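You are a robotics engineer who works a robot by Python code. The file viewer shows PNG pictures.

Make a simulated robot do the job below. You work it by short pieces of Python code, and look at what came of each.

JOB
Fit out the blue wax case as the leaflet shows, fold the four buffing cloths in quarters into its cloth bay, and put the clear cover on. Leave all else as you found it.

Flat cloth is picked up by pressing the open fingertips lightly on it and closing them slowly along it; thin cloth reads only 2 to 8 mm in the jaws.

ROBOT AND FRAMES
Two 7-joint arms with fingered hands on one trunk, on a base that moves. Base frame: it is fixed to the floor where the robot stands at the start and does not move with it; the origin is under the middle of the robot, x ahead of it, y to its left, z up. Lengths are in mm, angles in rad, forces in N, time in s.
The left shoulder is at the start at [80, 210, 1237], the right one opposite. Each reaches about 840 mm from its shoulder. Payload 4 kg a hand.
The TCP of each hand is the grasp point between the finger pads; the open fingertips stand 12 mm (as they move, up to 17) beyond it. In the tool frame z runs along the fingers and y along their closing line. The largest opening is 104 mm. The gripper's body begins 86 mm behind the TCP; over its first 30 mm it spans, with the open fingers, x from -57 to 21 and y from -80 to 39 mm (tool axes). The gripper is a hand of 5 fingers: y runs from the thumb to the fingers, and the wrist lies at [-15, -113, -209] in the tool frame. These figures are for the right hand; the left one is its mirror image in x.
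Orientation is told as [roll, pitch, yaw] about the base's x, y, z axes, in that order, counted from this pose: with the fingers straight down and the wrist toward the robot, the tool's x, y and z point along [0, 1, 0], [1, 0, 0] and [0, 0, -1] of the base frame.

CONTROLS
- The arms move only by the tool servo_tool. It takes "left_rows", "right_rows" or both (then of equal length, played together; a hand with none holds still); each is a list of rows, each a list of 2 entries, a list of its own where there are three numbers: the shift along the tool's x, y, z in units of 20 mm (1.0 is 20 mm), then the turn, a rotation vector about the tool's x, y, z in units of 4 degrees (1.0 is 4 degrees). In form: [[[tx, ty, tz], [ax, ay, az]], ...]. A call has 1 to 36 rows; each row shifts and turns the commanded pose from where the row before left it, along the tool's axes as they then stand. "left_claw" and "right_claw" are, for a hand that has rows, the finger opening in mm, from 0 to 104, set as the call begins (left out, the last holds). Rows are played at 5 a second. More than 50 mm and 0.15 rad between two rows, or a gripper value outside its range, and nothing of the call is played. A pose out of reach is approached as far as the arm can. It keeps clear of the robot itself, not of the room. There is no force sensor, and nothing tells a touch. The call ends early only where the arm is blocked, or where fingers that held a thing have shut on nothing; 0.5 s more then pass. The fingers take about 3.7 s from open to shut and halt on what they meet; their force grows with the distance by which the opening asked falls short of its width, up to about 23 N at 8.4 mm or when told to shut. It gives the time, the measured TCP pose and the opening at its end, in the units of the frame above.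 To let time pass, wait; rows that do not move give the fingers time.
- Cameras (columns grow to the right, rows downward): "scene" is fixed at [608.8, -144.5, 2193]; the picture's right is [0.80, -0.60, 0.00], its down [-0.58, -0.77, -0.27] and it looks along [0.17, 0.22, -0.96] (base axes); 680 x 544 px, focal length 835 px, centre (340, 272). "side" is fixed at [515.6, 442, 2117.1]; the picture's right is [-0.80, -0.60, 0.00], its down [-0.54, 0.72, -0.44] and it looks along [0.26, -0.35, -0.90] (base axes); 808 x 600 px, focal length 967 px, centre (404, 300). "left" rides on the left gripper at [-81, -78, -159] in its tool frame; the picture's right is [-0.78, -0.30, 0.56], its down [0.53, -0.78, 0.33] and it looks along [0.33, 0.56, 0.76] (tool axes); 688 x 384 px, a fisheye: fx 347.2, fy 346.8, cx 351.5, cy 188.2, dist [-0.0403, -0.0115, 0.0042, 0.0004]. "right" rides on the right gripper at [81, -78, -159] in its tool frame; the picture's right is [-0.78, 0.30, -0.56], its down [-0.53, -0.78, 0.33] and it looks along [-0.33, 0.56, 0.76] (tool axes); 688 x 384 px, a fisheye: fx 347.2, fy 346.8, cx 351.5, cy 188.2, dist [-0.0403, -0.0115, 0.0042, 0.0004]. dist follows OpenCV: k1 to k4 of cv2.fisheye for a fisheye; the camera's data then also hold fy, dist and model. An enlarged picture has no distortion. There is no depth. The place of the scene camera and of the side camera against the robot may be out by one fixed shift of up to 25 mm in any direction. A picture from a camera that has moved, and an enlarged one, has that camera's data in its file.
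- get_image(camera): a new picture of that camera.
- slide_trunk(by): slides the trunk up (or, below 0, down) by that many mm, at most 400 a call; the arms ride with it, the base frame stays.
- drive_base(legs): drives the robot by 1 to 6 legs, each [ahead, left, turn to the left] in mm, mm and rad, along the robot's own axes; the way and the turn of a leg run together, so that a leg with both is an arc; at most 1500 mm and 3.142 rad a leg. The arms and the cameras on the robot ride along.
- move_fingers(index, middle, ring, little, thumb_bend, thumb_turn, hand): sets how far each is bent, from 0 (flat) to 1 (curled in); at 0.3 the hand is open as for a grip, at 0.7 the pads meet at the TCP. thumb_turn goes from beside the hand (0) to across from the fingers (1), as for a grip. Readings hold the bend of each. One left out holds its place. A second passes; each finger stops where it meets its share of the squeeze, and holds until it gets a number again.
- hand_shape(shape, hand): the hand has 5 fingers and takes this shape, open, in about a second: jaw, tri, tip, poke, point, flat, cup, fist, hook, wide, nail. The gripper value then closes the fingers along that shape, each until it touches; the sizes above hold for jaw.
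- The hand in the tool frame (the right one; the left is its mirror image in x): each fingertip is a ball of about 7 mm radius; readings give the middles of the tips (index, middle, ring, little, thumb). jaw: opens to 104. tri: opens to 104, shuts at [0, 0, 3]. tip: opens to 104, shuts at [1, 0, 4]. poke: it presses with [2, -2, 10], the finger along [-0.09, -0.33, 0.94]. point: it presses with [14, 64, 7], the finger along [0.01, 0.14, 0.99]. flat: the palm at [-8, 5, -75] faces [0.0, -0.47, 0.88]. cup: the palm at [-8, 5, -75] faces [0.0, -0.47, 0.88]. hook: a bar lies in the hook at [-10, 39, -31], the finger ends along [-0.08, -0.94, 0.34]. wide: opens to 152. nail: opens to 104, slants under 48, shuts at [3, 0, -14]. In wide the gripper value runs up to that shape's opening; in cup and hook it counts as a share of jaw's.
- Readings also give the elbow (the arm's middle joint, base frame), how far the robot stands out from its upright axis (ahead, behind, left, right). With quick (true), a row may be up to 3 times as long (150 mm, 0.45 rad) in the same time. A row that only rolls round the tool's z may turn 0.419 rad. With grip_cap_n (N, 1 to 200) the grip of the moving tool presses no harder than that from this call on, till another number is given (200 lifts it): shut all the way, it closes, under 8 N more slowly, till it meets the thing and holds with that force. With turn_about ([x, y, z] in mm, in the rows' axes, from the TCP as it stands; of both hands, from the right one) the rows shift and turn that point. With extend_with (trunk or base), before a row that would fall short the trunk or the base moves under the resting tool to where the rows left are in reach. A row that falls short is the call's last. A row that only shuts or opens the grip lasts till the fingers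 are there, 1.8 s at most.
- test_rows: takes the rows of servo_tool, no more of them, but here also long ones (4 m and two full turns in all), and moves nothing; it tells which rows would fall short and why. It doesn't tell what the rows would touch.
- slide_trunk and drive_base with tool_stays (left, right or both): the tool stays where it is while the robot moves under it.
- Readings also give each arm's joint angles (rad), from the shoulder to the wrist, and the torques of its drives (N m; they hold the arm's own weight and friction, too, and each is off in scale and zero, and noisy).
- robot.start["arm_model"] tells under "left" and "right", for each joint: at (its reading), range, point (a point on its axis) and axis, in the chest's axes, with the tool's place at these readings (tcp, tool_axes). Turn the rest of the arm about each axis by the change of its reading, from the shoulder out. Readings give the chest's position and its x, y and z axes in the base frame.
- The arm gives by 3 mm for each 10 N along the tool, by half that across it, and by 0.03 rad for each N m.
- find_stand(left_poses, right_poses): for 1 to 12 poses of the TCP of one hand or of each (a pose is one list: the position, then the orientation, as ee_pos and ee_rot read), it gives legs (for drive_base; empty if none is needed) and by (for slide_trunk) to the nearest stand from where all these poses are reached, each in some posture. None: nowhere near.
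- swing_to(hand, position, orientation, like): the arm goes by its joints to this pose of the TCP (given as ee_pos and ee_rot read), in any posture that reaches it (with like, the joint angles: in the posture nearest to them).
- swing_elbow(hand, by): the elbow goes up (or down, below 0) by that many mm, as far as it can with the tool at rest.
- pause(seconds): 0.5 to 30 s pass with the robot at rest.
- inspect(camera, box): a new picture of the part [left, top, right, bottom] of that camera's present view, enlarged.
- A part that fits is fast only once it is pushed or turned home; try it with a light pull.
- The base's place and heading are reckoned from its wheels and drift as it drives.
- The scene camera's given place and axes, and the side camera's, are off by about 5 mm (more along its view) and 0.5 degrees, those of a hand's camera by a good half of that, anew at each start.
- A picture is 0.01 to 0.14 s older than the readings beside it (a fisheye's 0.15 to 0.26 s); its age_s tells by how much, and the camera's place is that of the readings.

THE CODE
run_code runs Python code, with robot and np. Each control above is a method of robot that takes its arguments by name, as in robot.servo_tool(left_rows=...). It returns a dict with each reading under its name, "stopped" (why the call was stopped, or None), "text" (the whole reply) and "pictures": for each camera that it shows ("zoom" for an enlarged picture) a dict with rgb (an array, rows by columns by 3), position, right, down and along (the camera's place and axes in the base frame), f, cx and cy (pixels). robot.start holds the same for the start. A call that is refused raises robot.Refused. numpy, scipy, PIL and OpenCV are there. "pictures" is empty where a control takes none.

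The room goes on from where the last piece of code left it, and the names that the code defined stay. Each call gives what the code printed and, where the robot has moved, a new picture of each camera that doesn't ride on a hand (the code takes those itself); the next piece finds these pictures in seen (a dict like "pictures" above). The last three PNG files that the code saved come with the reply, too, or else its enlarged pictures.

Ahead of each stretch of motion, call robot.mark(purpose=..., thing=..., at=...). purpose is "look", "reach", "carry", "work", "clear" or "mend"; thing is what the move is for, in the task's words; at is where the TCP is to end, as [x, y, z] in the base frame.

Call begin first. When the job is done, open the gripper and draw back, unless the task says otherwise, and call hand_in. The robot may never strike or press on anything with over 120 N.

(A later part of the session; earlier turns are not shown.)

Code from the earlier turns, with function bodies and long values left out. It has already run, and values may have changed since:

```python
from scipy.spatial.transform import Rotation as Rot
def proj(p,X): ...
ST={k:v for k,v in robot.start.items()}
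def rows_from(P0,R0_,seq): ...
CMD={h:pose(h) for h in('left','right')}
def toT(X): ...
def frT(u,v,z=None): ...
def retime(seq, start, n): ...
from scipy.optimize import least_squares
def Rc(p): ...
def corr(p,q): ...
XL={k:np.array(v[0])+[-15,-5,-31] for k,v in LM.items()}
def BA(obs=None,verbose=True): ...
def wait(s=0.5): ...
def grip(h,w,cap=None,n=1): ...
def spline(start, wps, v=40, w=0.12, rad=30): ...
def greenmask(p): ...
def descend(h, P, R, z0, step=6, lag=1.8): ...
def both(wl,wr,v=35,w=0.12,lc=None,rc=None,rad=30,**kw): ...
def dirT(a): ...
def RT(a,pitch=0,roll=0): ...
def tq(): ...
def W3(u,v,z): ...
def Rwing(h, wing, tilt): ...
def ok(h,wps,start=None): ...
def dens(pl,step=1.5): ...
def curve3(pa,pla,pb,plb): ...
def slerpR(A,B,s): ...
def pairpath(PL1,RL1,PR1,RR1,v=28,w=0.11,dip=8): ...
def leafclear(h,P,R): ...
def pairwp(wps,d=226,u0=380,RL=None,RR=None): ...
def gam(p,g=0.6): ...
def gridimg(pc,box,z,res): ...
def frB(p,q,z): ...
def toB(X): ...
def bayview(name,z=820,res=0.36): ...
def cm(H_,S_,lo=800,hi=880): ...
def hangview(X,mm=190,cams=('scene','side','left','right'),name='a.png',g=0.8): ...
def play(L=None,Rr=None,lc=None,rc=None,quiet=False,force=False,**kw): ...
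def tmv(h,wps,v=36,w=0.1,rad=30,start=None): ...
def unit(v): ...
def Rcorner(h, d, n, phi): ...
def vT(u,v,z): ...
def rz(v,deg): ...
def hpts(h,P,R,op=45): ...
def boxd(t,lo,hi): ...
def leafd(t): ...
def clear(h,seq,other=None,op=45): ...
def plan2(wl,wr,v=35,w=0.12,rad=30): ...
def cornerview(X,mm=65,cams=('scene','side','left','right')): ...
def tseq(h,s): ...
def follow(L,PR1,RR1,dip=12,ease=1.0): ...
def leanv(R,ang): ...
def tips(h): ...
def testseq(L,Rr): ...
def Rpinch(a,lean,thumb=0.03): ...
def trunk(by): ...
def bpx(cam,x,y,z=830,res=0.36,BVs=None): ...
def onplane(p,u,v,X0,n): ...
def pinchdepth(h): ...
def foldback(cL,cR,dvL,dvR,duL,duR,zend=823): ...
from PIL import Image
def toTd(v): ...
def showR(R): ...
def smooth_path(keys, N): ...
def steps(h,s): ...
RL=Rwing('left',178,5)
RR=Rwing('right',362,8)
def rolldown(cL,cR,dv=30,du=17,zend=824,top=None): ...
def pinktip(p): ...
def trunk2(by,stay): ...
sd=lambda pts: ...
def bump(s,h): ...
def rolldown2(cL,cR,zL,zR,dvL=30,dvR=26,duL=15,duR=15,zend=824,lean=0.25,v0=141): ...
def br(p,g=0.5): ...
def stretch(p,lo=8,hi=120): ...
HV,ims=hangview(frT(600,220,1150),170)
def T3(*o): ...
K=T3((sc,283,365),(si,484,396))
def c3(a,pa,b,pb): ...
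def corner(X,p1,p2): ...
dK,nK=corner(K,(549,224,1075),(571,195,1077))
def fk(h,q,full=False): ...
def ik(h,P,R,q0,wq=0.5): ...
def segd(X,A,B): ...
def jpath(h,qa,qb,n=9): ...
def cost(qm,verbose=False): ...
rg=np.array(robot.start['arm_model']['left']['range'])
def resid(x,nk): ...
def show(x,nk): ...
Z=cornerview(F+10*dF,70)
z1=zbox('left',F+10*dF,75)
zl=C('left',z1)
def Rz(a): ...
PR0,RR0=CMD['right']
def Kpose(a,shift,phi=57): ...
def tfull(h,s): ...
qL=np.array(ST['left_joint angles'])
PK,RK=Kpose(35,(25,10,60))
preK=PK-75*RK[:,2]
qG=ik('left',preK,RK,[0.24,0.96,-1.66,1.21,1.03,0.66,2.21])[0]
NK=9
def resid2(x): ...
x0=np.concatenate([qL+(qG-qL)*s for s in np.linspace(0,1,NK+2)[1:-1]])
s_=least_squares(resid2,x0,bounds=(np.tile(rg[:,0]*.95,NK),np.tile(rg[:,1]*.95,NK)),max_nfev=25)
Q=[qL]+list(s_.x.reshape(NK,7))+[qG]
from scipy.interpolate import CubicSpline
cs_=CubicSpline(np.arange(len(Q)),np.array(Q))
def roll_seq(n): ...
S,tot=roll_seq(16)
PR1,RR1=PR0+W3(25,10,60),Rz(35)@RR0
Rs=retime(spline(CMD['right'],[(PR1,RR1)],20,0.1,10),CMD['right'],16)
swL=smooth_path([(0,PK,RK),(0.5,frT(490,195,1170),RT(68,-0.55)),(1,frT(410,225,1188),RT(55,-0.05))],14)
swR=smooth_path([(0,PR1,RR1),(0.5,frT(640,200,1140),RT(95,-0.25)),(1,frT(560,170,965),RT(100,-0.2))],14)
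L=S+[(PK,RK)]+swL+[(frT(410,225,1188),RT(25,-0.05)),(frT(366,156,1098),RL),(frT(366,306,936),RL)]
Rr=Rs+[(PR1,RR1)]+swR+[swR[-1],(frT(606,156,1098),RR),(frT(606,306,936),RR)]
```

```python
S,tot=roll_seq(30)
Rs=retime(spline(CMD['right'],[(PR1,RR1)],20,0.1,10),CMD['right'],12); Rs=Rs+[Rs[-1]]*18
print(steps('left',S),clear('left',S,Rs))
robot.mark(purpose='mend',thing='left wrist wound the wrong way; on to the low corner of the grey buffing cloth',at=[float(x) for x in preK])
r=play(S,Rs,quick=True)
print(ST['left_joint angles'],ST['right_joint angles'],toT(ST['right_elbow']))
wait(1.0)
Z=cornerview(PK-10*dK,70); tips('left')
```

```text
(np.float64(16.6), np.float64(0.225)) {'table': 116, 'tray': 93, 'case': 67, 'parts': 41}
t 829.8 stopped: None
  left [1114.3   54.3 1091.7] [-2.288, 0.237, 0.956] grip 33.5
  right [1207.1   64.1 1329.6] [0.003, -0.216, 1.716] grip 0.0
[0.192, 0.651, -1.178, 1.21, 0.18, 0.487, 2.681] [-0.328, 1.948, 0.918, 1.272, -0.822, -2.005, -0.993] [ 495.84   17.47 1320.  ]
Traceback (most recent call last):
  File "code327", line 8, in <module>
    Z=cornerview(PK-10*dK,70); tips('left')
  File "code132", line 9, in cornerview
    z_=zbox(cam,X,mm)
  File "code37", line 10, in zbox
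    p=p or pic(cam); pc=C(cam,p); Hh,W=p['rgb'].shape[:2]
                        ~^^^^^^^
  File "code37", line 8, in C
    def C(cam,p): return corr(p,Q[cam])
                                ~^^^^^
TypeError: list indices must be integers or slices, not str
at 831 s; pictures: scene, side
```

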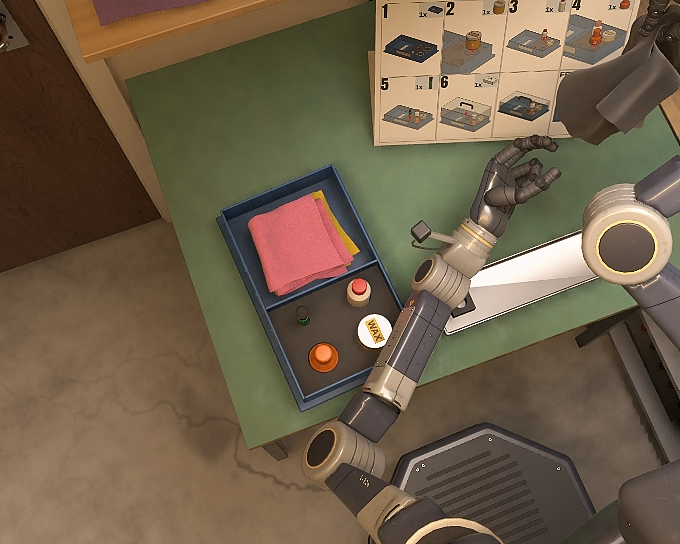

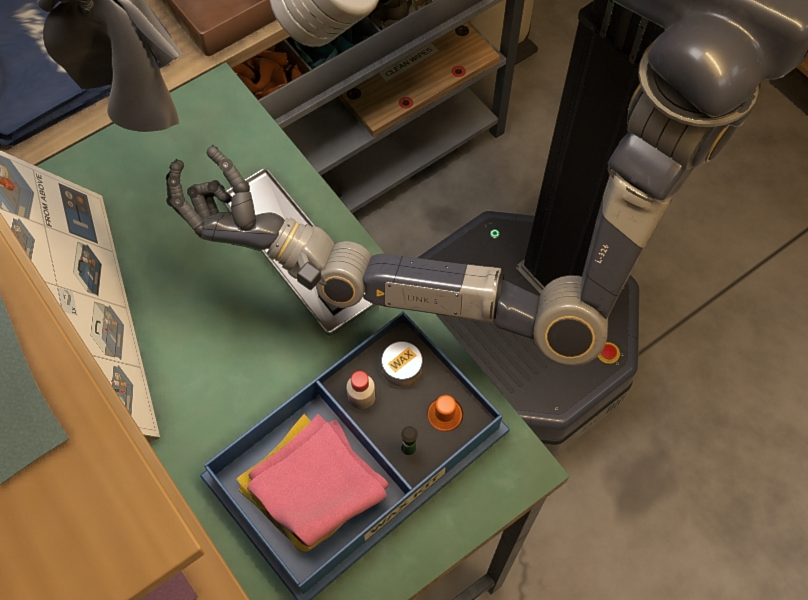

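```python
QJ=Q
def recov(raw,cor):
    R_=Rc(raw); return np.r_[np.linalg.solve(R_,np.array(cor['position'])-np.array(raw['position'])),Rot.from_matrix(np.linalg.solve(R_,Rc(cor))).as_rotvec()]
Qr={'left':recov(z1,zl)}
for cam in('scene','side'):
    Qr[cam]=recov(robot.inspect(camera=cam,box=[100,100,300,260])['pictures']['zoom'],Z[cam])
Q={c:Qr.get(c,np.zeros(6)).copy() for c in('scene','side','left','right')}
XL0={k:v.copy() for k,v in XL.items()}
BA(verbose=False)
np.set_printoptions(suppress=True)
for c in Q: print(c,Q[c][:3].round(2),np.degrees(Q[c][3:]).round(3), (Qr[c][:3].round(2),np.degrees(Qr[c][3:]).round(3)) if c in Qr else '')
print(max(np.linalg.norm(XL[k]-XL0[k]) for k in XL))
# raw/corrected pairs of the right camera among my variables
import itertools
pics={k:v for k,v in globals().items() if isinstance(v,dict) and 'along' in v and 'rgb' in v}
for k,v in list(globals().items()):
    if isinstance(v,dict):
        for kk,vv in v.items():
            if isinstance(vv,dict) and 'along' in vv and 'rgb' in vv: pics[f'{k}.{kk}']=vv
for (a,pa),(b,pb) in itertools.permutations(pics.items(),2):
    if pa['rgb'] is pb['rgb'] and not np.allclose(pa['position'],pb['position']):
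        qq=recov(pa,pb); print(a,b,qq[:3].round(2),np.degrees(qq[3:]).round(3))
```

```text
scene [-17.24  18.57   7.55] [ 0.06  0.25 -0.55] (array([-17.24,  18.57,   7.55]), array([ 0.06,  0.25, -0.55]))
side [20.51 21.9   2.45] [-0.05 -0.35 -0.52] (array([20.51, 21.9 ,  2.45]), array([-0.05, -0.35, -0.52]))
left [ 0.86 -0.63  3.2 ] [-0.07  0.09 -0.15] (array([ 0.86, -0.63,  3.2 ]), array([-0.07,  0.09, -0.15]))
right [ 2.42  0.5  -2.19] [-0.    0.02  0.1 ] 
4.4088902631018556e-05
Traceback (most recent call last):
  File "code329", line 18, in <module>
    for kk,vv in v.items():
                 ~~~~~~~^^
RuntimeError: dictionary changed size during iteration
at 831 s; pictures: 2624_zoom.png, 2625_zoom.png
```

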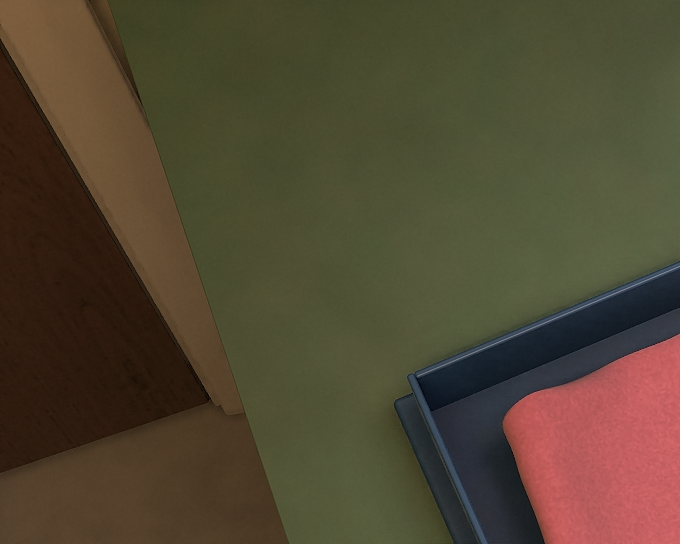

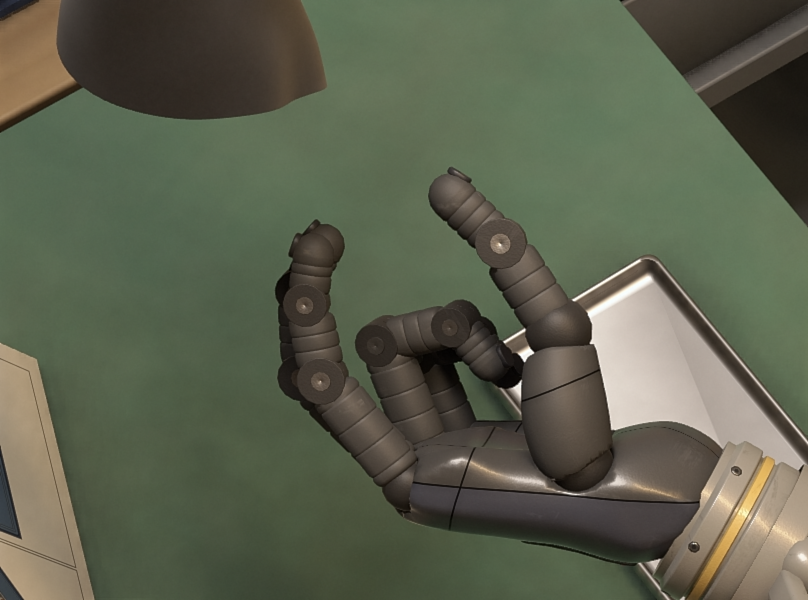

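```python
QCAL={c:Q[c].copy() for c in Q}
def C(cam,p): return corr(p,QCAL[cam])
Z=cornerview(PK-10*dK,70); tips('left')
K1_=PR1+Rz(35)@(K-PR0)
for c in Z: print(c,proj(Z[c],K1_).round())
```

```text
left [ 547.72  201.33 1091.8 ] cmd z 1092.4 grip 33.5 [[553.4, 226.9, 1094.5], [563.8, 219.0, 1083.1], [542.2, 178.3, 1099.8]]
scene [344. 302.]
side [423. 319.]
left [262. 311.]
right [420. 300.]
at 831 s; pictures: a.png, b.png
```

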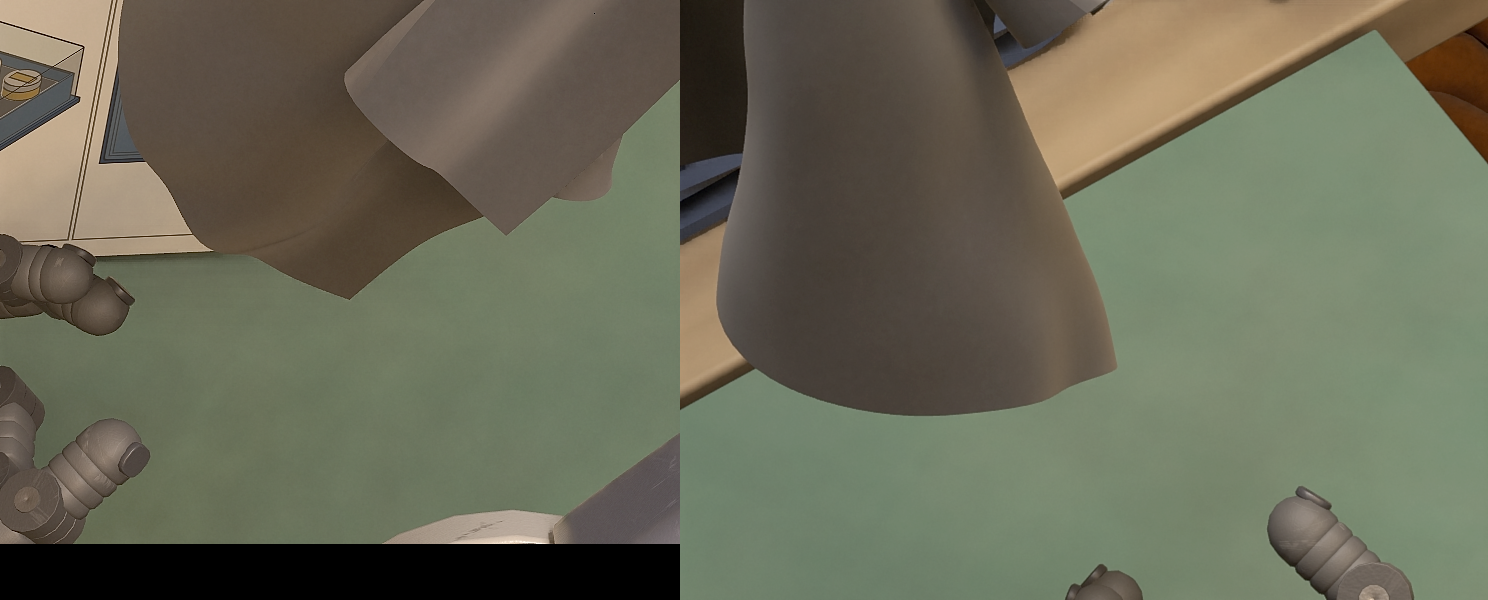

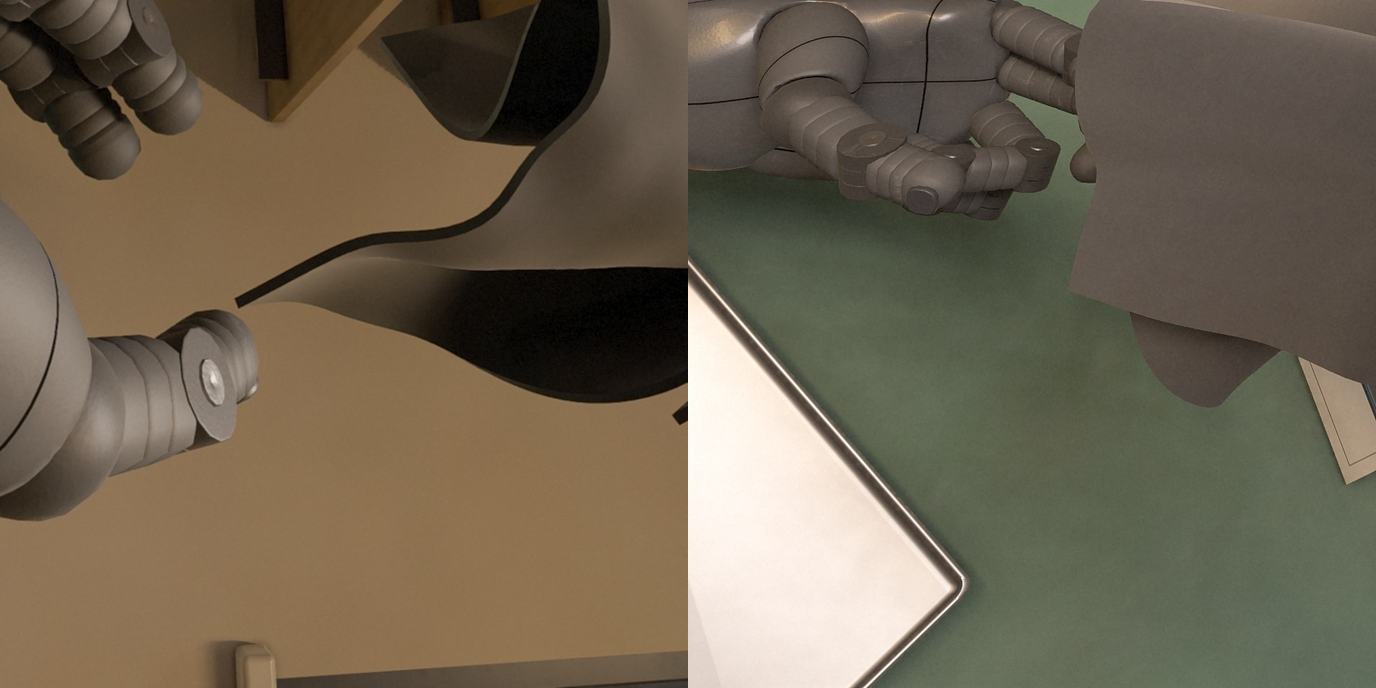

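```python
sc,si,le=Z['scene'],Z['side'],Z['left']
K=T3((sc,349,299),(si,437,368),(le,238,304))
k1=c3(sc,[(320,288),(290,274),(255,257),(225,253)],le,[(238,304),(280,280),(320,259),(360,241),(400,236),(440,234),(475,222),(500,200),(530,160)])
k2=c3(sc,[(370,281),(395,259),(425,240),(460,225)],le,[(238,304),(275,301),(310,304),(350,318),(400,333),(450,353),(500,378),(550,398),(600,403)])
dK,nK=corner(K,k1[1],k2[1])
print(showR(CMD['left'][1]))
```

```text
[ 604.7  190.4 1111.8] [5.3 5.8 1.3]
[([601.0, 194.0, 1120.0], np.float64(0.0)), ([593.0, 197.0, 1127.0], np.float64(0.0)), ([582.0, 201.0, 1136.0], np.float64(0.1)), ([571.0, 202.0, 1146.0], np.float64(0.0))]
[([597.0, 180.0, 1154.0], np.float64(0.0)), ([614.0, 190.0, 1135.0], np.float64(0.0)), ([623.0, 191.0, 1135.0], np.float64(0.8)), ([632.0, 191.0, 1137.0], np.float64(0.3))]
d [-0.12  0.18  0.98] n [ 0.37  0.92 -0.13] ang 64.0
[[0.57, -0.38, -0.73], [0.31, 0.92, -0.24], [0.76, -0.09, 0.64]]
at 831 s; pictures: none, as the robot has not moved
```

```python
K=T3((sc,349,299),(le,238,304)); print(proj(si,K))
Z=cornerview(K+15*dK,55,cams=('scene','side','left','right'))
for c in Z: print(c,proj(Z[c],K).round())
```

```text
[ 609.5  190.5 1114. ] [0. 0.]
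[411.47 325.3 ]
scene [338. 309.]
side [430. 333.]
left [239. 327.]
right [394. 312.]
at 831 s; pictures: a.png, b.png
```

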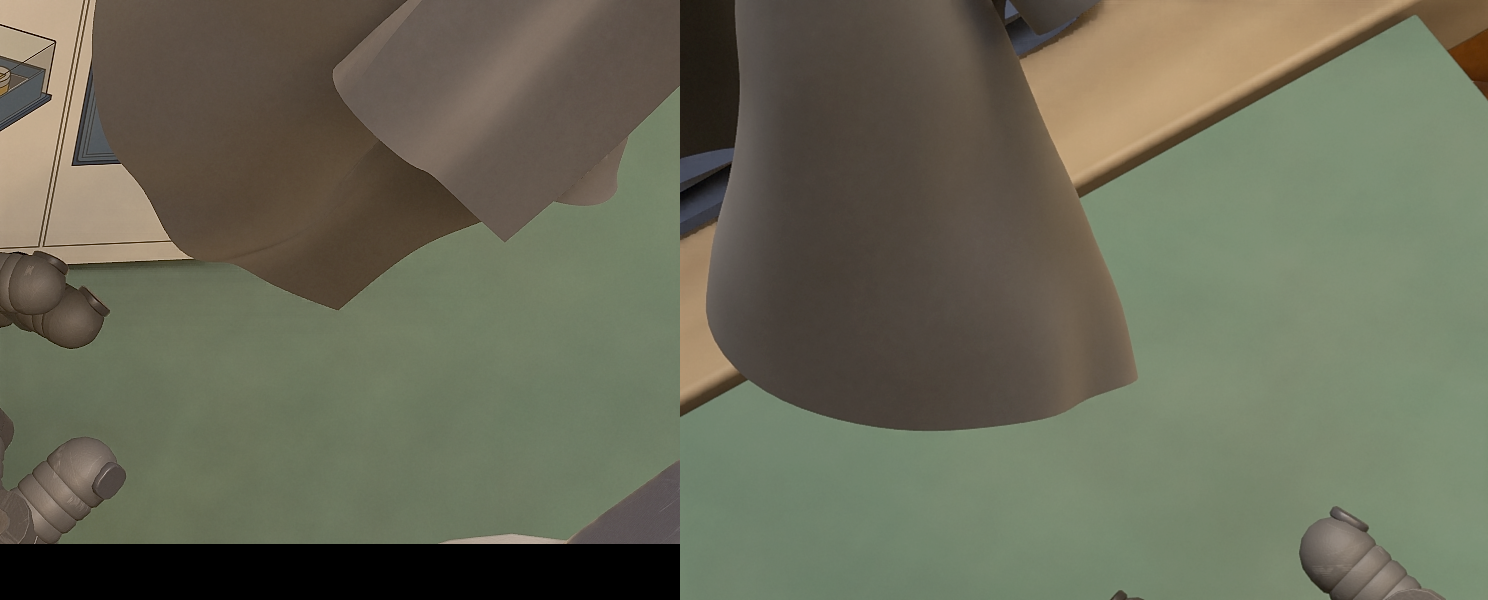

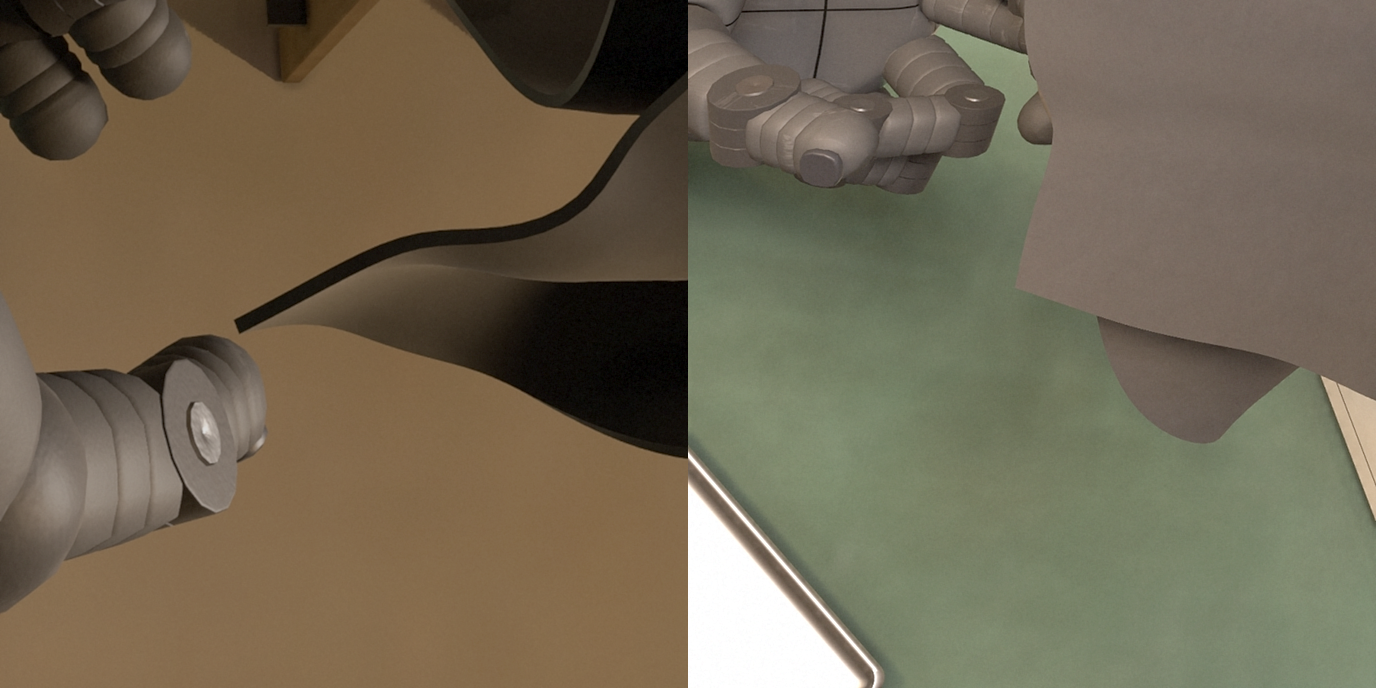

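```python
sc,si,le=Z['scene'],Z['side'],Z['left']
K=T3((sc,338,310),(le,238,327))
k1=c3(sc,[(320,303),(300,295),(280,285),(260,275),(240,265),(210,260)],le,[(238,327),(290,297),(340,270),(380,250),(420,238),(480,235),(530,228),(570,208),(600,178)])
print([proj(si,frT(*p)).round().tolist() for p in k1])
k2=c3(sc,[(355,297),(375,279),(400,258),(425,243),(460,229)],le,[(300,324),(330,328),(370,342),(420,356),(480,372),(550,408),(620,440)])
k2b=c3(sc,[(355,297),(375,279)],le,[(241,331),(270,326),(300,324),(330,328)])
```

```text
[ 609.6  190.4 1113.9] [0.1 0.1]
[([605.0, 192.0, 1117.0], np.float64(0.0)), ([599.0, 195.0, 1121.0], np.float64(0.0)), ([594.0, 197.0, 1126.0], np.float64(0.0)), ([589.0, 199.0, 1130.0], np.float64(0.1)), ([583.0, 201.0, 1136.0], np.float64(0.1)), ([572.0, 202.0, 1146.0], np.float64(0.0))]
[[430.0, 343.0], [430.0, 354.0], [428.0, 363.0], [427.0, 372.0], [427.0, 379.0], [441.0, 385.0]]
[([593.0, 178.0, 1158.0], np.float64(0.0)), ([604.0, 183.0, 1149.0], np.float64(0.0)), ([619.0, 191.0, 1133.0], np.float64(0.7)), ([625.0, 191.0, 1135.0], np.float64(1.3)), ([633.0, 192.0, 1137.0], np.float64(0.7))]
[([612.0, 191.0, 1119.0], np.float64(0.0)), ([616.0, 191.0, 1125.0], np.float64(0.0))]
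at 831 s; pictures: none, as the robot has not moved
```

```python
dK,nK=corner(K,(589,199,1130),(609.6+18,190.4-1.5,1113.9+24))
RK=Rcorner('left',dK,nK,55); PK=K+23*dK-2*RK[:,2]
app=spline(CMD['left'],[(PK-35*RK[:,2],RK),(PK,RK)],14,0.08,10); print(len(app),tseq('left',app),clear('left',app,[CMD['right']]))
PR1,RR1=CMD['right']
def t2(L,Rr):
    t=robot.test_rows(left_rows=rows_from(*CMD['left'],L),right_rows=rows_from(*CMD['right'],Rr))['text']
    return [l[:140] for l in t.split('\n') if 'fingertips' not in l]
def mkswap(kl,kr,N=26):
    L=smooth_path([(0,PK,RK)]+kl,N); Rr=smooth_path([(0,PR1,RR1)]+kr,N)
    d=[np.linalg.norm(a[0]-b[0]) for a,b in zip(L,Rr)]
    return L,Rr,np.round(d[::3])
print(np.linalg.norm(PK-PR1))
for kl,kr in (([(0.3,frT(570,195,1120),slerpR(RK,RT(68,-0.55),0.45)),(0.6,frT(500,200,1150),RT(68,-0.55)),(1,frT(440,215,1188),RT(55,-0.05))],[(0.3,frT(690,215,1220),RT(105,-0.3)),(0.6,frT(665,195,1110),RT(100,-0.25)),(1,frT(550,190,1030),RT(100,-0.2))]),
              ([(0.3,frT(570,195,1110),slerpR(RK,RT(68,-0.55),0.3)),(0.65,frT(500,200,1140),RT(68,-0.65)),(1,frT(440,215,1188),RT(55,-0.05))],[(0.3,frT(680,205,1190),RT(115,-0.3)),(0.6,frT(660,190,1080),RT(115,-0.25)),(1,frT(550,190,1030),RT(110,-0.2))])):
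    L,Rr,d=mkswap(kl,kr); print(d,clear('left',L,Rr),steps('right',Rr))
    print(t2([(PK,RK)]+L,[CMD['right']]+Rr))
```

```text
d [-0.1   0.18  0.98] n [ 0.28  0.95 -0.15] ang 90.0
7 ok {'table': 116, 'tray': 92, 'case': 71, 'parts': 48}
201.21542859864223
[196. 180. 165. 151. 155. 175. 187. 193. 194.] {'parts': 105, 'hand': 32} (np.float64(18.9), np.float64(0.025))
['left hand would fall short: row 13 (row 13: the arm would meet the other arm; short by 5.0 mm and 0.087 rad; another posture of the arm reac']
[193. 167. 145. 131. 140. 167. 182. 191. 194.] {'tray': 118, 'case': 118, 'parts': 92, 'hand': 54} (np.float64(19.6), np.float64(0.012))
['every row is in reach']
at 831 s; pictures: scene, side
```

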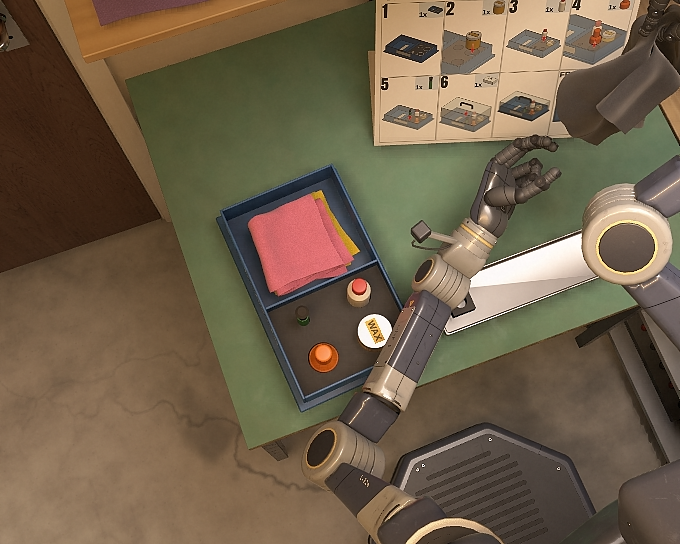

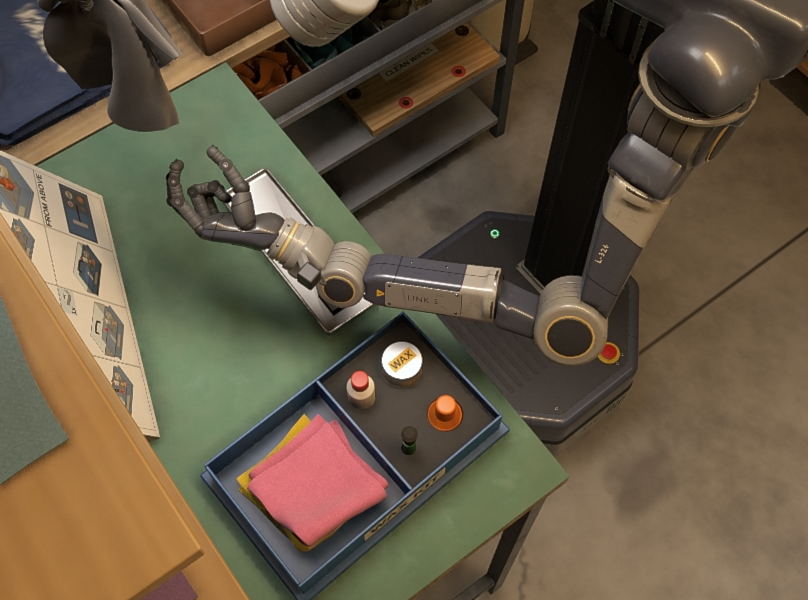

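```python
robot.mark(purpose='reach',thing='corner of the grey buffing cloth',at=[float(x) for x in PK])
play(app,None)
Z=cornerview(PK,45); tips('left')
```

```text
t 833.0 stopped: None
  left [1168.7   31.6 1134.4] [-2.337, 0.15, 0.998] grip 33.5
left [ 606.46  195.04 1134.4 ] cmd z 1135.0 grip 33.5 [[610.5, 220.6, 1139.2], [622.2, 214.0, 1128.1], [601.6, 171.3, 1140.4]]
at 833 s; pictures: scene, side, a.png, b.png
```

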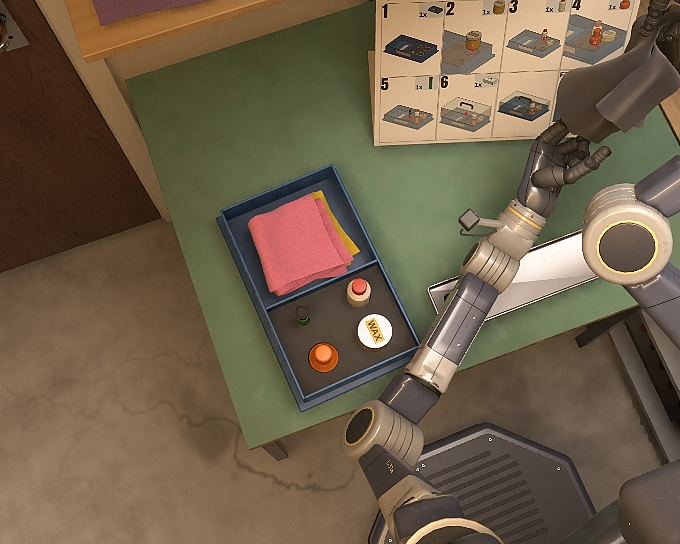

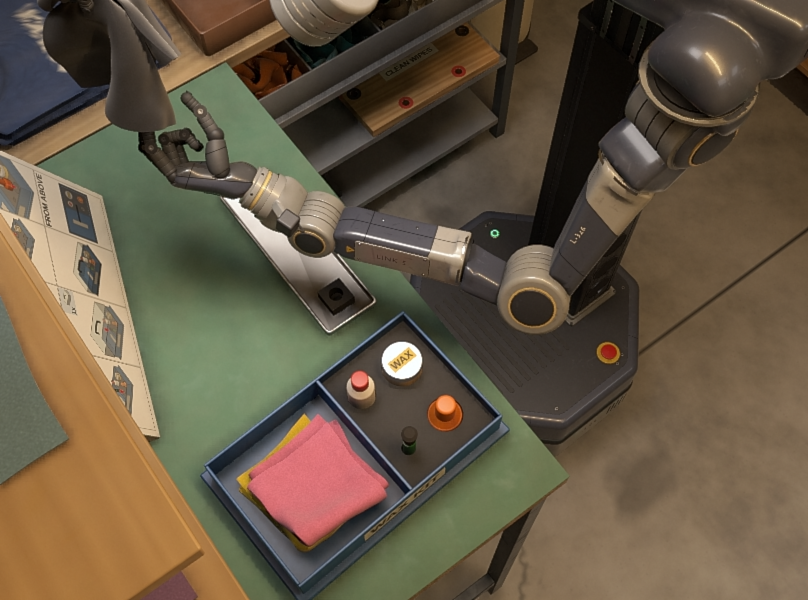

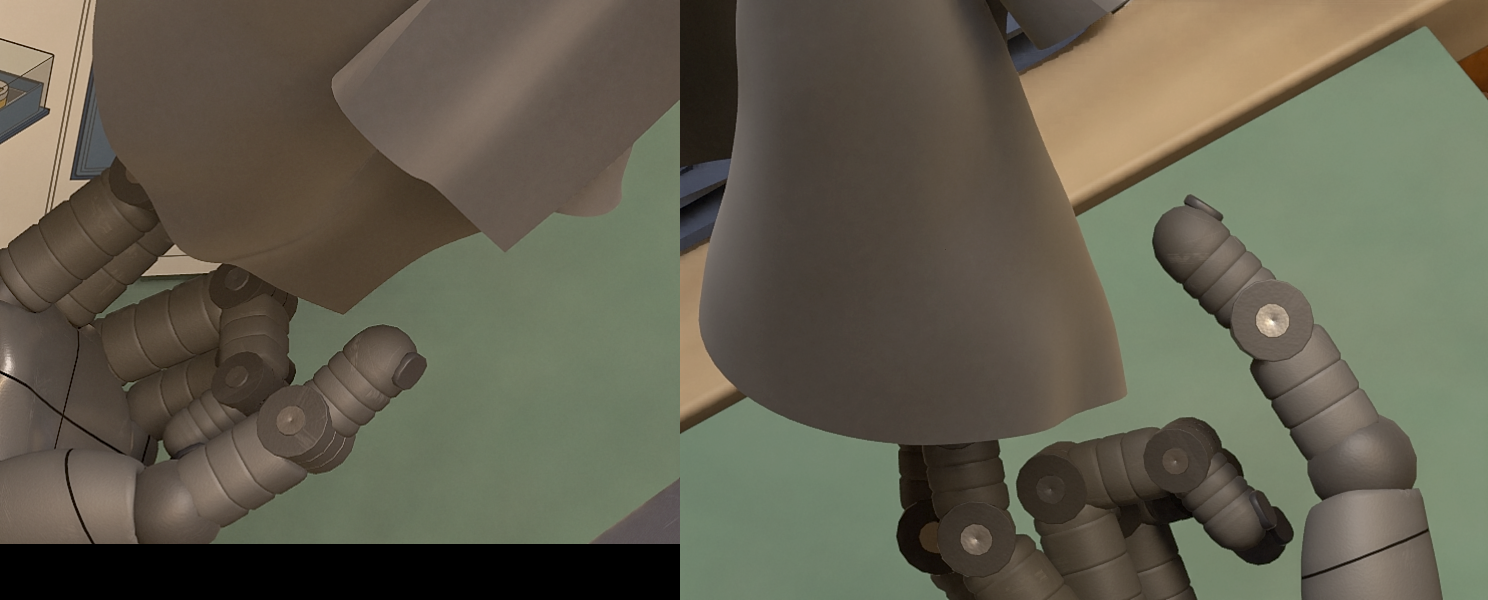

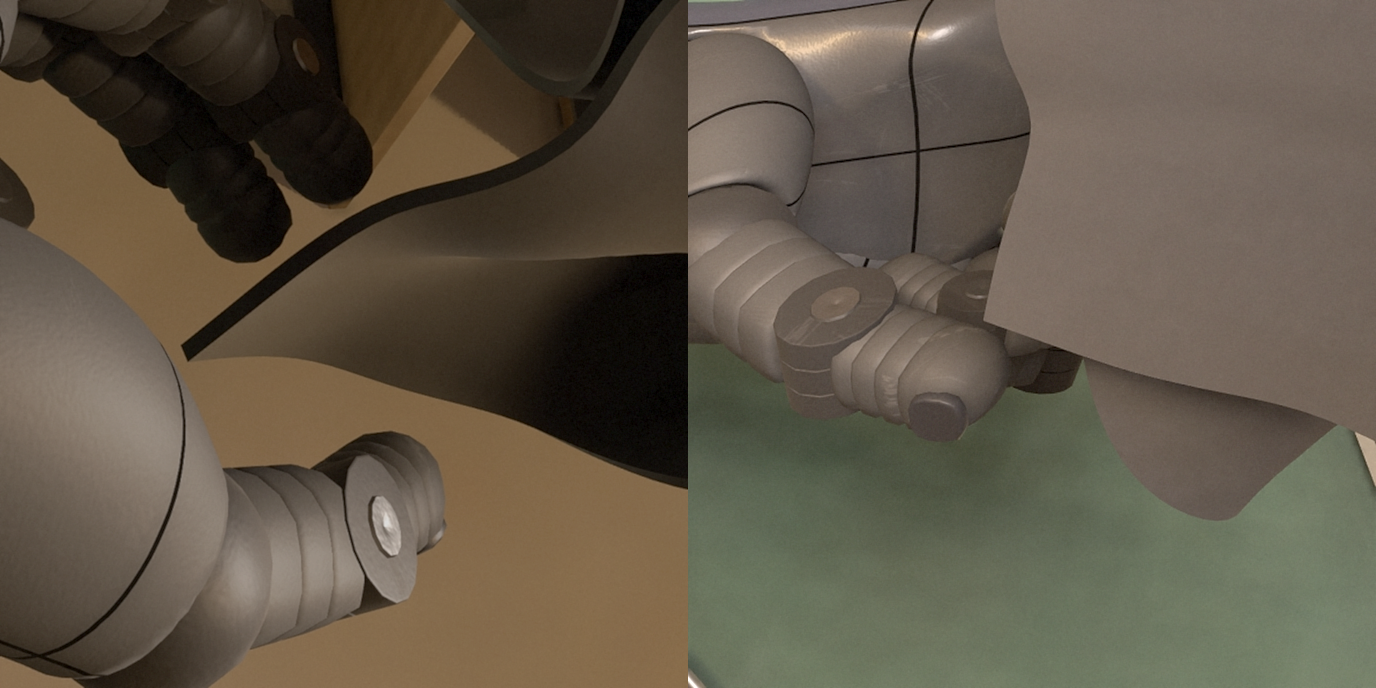

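```python
grip('left',0,cap=10,n=2)
Z=cornerview(PK,45); tips('left')
```

```text
t 835.7 None grip 0.0 [[-7.3, 3.5, 3.7], [7.8, 1.3, 6.3], [24.6, -7.2, -61.4], [35.8, -8.0, -67.8], [-1.0, -8.2, 4.1]]
left [ 606.46  195.04 1134.3 ] cmd z 1135.0 grip 0.0 [[605.5, 200.2, 1141.5], [616.3, 193.3, 1132.9], [606.5, 187.1, 1139.0]]
at 836 s; pictures: scene, side, a.png, b.png
```

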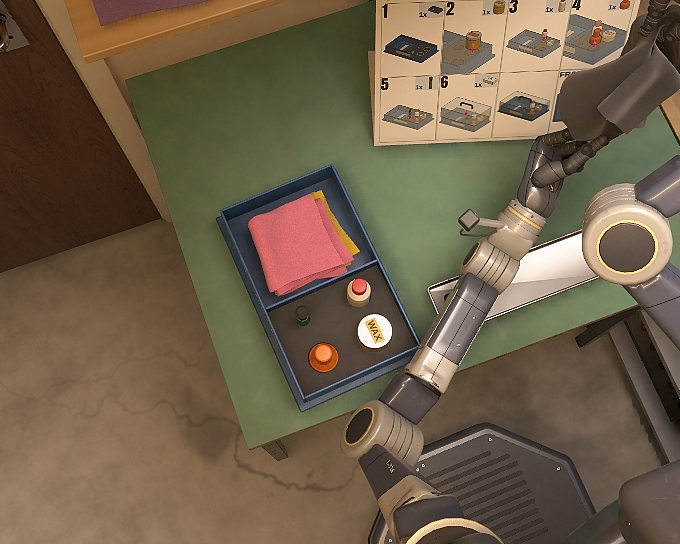

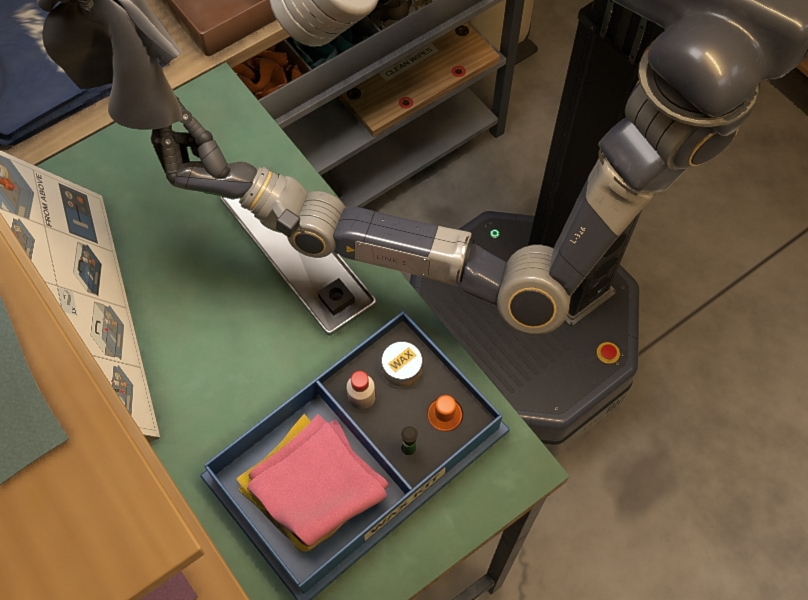

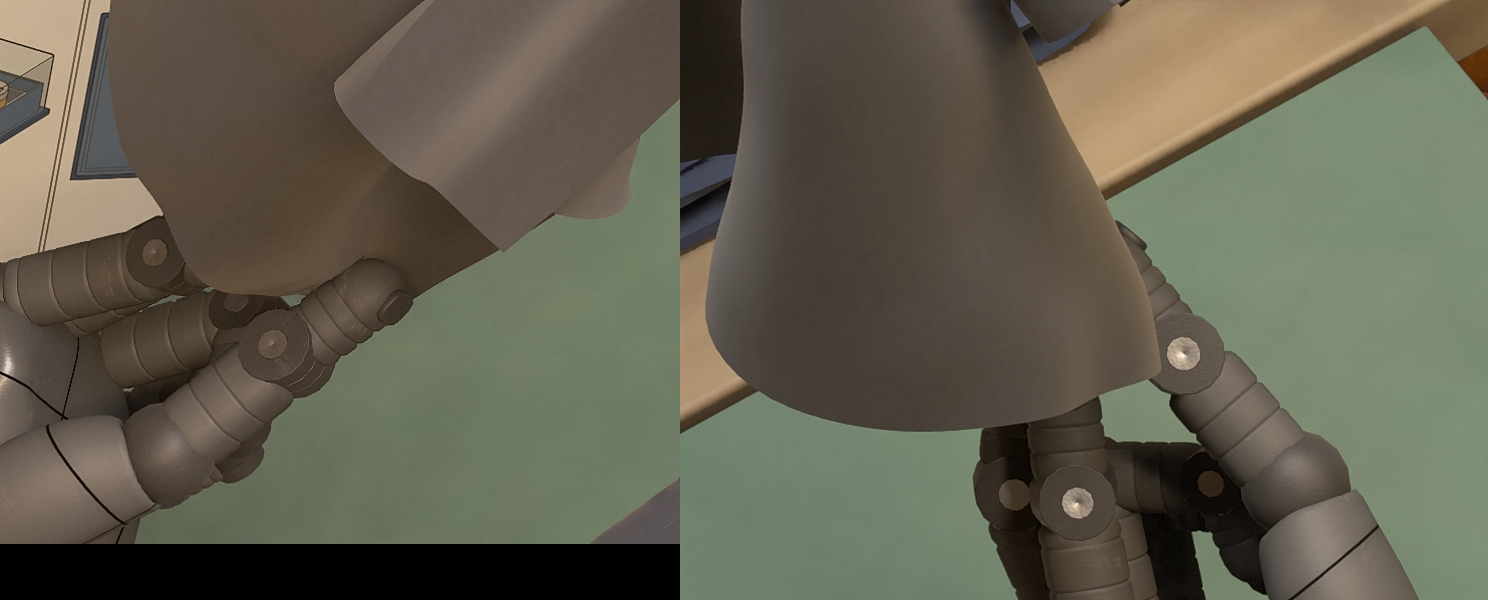

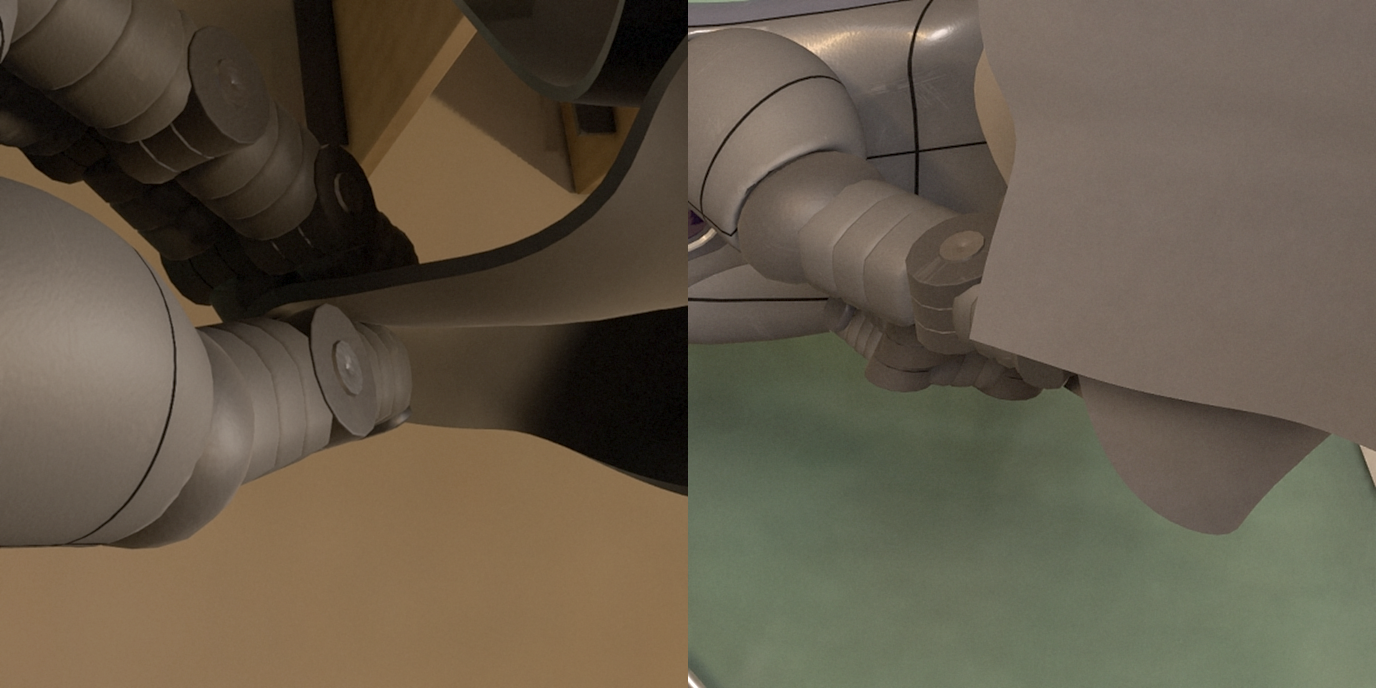

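```python
L,Rr,d=mkswap([(0.3,frT(570,195,1110),slerpR(RK,RT(68,-0.55),0.3)),(0.65,frT(500,200,1140),RT(68,-0.65)),(1,frT(425,210,1185),RT(55,-0.05))],[(0.3,frT(680,205,1190),RT(115,-0.3)),(0.6,frT(660,190,1080),RT(115,-0.25)),(1,frT(540,185,1040),RT(110,-0.2))],N=28)
print(d,clear('left',L,Rr),steps('left',L),steps('right',Rr),t2(L,Rr))
robot.mark(purpose='work',thing='grey buffing cloth: hang it by its corner',at=[float(x) for x in L[-1][0]])
play(L,Rr)
print(ST['left_joint angles'],ST['right_joint angles'],toT(ST['right_elbow']))
HV,ims=hangview(frT(490,200,1060),190)
Image.fromarray(np.hstack([np.pad(ims[0],((0,600-ims[0].shape[0]),(0,0),(0,0))),ims[1]])).save('a.png')
Image.fromarray(np.hstack(ims[2:])).save('b.png')
```

```text
[194. 170. 148. 133. 133. 156. 175. 183. 187. 187.] {'tray': 118, 'case': 118, 'parts': 92, 'hand': 53} (np.float64(10.5), np.float64(0.238)) (np.float64(18.6), np.float64(0.011)) ['every row is in reach']
Traceback (most recent call last):
  File "code337", line 4, in <module>
    play(L,Rr)
    ~~~~^^^^^^
  File "code126", line 5, in play
    r=_play0(L,Rr,lc,rc,quiet,**kw)
  File "code10", line 20, in play
    r=upd(robot.servo_tool(**a,**kw)); i+=36
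          ~~~~~~~~~~~~~~~~^^^^^^^^^^
Refused: row 10 steps farther than a row can; nothing moved
at 836 s; pictures: scene, side
```

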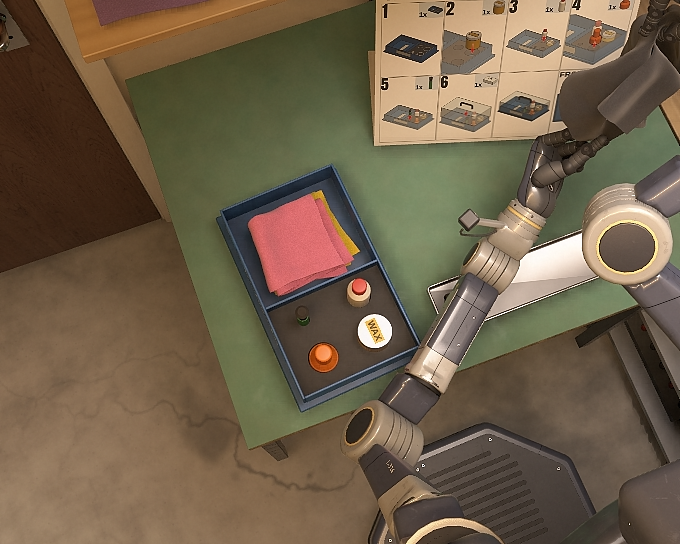

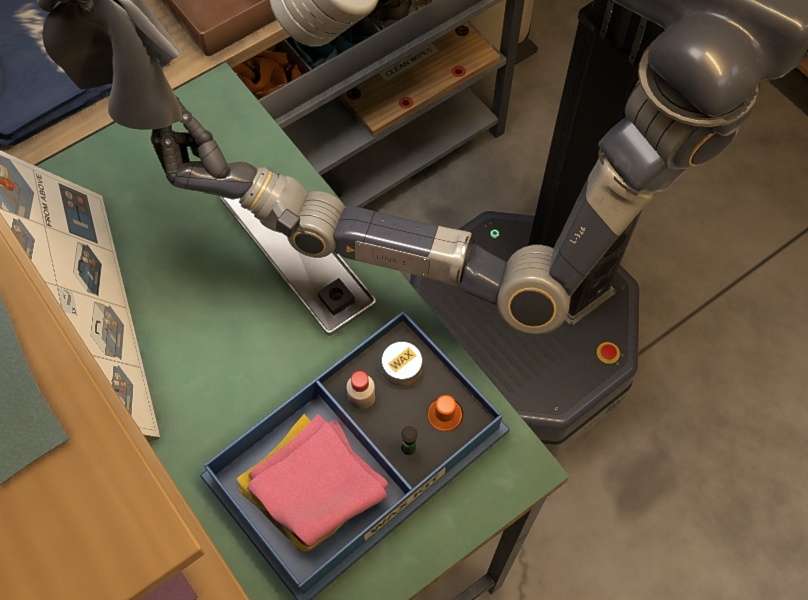

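```python
def even2(L,Rr,v=22,w=0.13):
    # resample dense two-hand paths so that no row is longer than v mm or w rad; half speed at both ends
    A_=[CMD['left']]+list(L); B_=[CMD['right']]+list(Rr)
    def c(s,i): return max(np.linalg.norm(s[i+1][0]-s[i][0])/v,np.linalg.norm(Rot.from_matrix(s[i][1].T@s[i+1][1]).as_rotvec())/w)
    cum=np.r_[0,np.cumsum([max(c(A_,i),c(B_,i)) for i in range(len(L))])]
    n=int(np.ceil(cum[-1]+1)); ts=np.cumsum(np.r_[0.5,np.ones(n-2),0.5]); ts*=cum[-1]/ts[-1]
    idx=[min(len(L),int(np.searchsorted(cum,t-1e-9))) for t in ts]; idx[-1]=len(L)
    return [A_[i] for i in idx],[B_[i] for i in idx]
L,Rr,d=mkswap([(0.3,frT(570,195,1110),slerpR(RK,RT(68,-0.55),0.3)),(0.65,frT(500,200,1140),RT(68,-0.65)),(1,frT(425,210,1185),RT(55,-0.05))],[(0.3,frT(680,205,1190),RT(115,-0.3)),(0.6,frT(660,190,1080),RT(115,-0.25)),(1,frT(540,185,1040),RT(110,-0.2))],N=600)
L,Rr=even2(L,Rr)
print(len(L),clear('left',L,Rr),steps('left',L),steps('right',Rr),t2(L[:36],Rr[:36]))
robot.mark(purpose='work',thing='grey buffing cloth: hang it by its corner',at=[float(x) for x in L[-1][0]])
play(L,Rr)
print(ST['left_joint angles'],ST['right_joint angles'],toT(ST['right_elbow']))
def hv(X,mm):
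    global HV
    HV,ims=hangview(X,mm)
    Image.fromarray(np.hstack([np.pad(ims[0],((0,600-ims[0].shape[0]),(0,0),(0,0))),ims[1]])).save('a.png')
    if len(ims)>2: Image.fromarray(np.hstack(ims[2:])).save('b.png')
hv(frT(490,200,1060),190)
```

```text
28 {'tray': 117, 'case': 118, 'parts': 92, 'hand': 53} (np.float64(16.8), np.float64(0.134)) (np.float64(21.3), np.float64(0.017)) ['left hand would fall short: row 19 (row 19: the arm would meet the other arm; short by 7.0 mm and 0.14 rad; another posture of the arm reach']
left hand would fall short: row 19 (row 19: the arm would meet the other arm; short by 7.0 mm and 0.14 rad; another posture of the arm reaches the last pose; with extend_with the robot looks for a place from which the rows are in reach)
left fingertips at the last pose, as now bent (base frame): [[1008.0, 94.0, 1181.0], [996.0, 105.0, 1179.0], [976.0, 111.0, 1248.0], [969.0, 119.0, 1253.0], [994.0
Traceback (most recent call last):
  File "code338", line 13, in <module>
    play(L,Rr)
    ~~~~^^^^^^
  File "code126", line 4, in play
    if not force and not testseq(L,Rr): raise RuntimeError('rows fall short; nothing moved')
                                        ^^^^^^^^^^^^^^^^^^^^^^^^^^^^^^^^^^^^^^^^^^^^^^^^^^^^
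RuntimeError: rows fall short; nothing moved
at 836 s; pictures: scene, side
```

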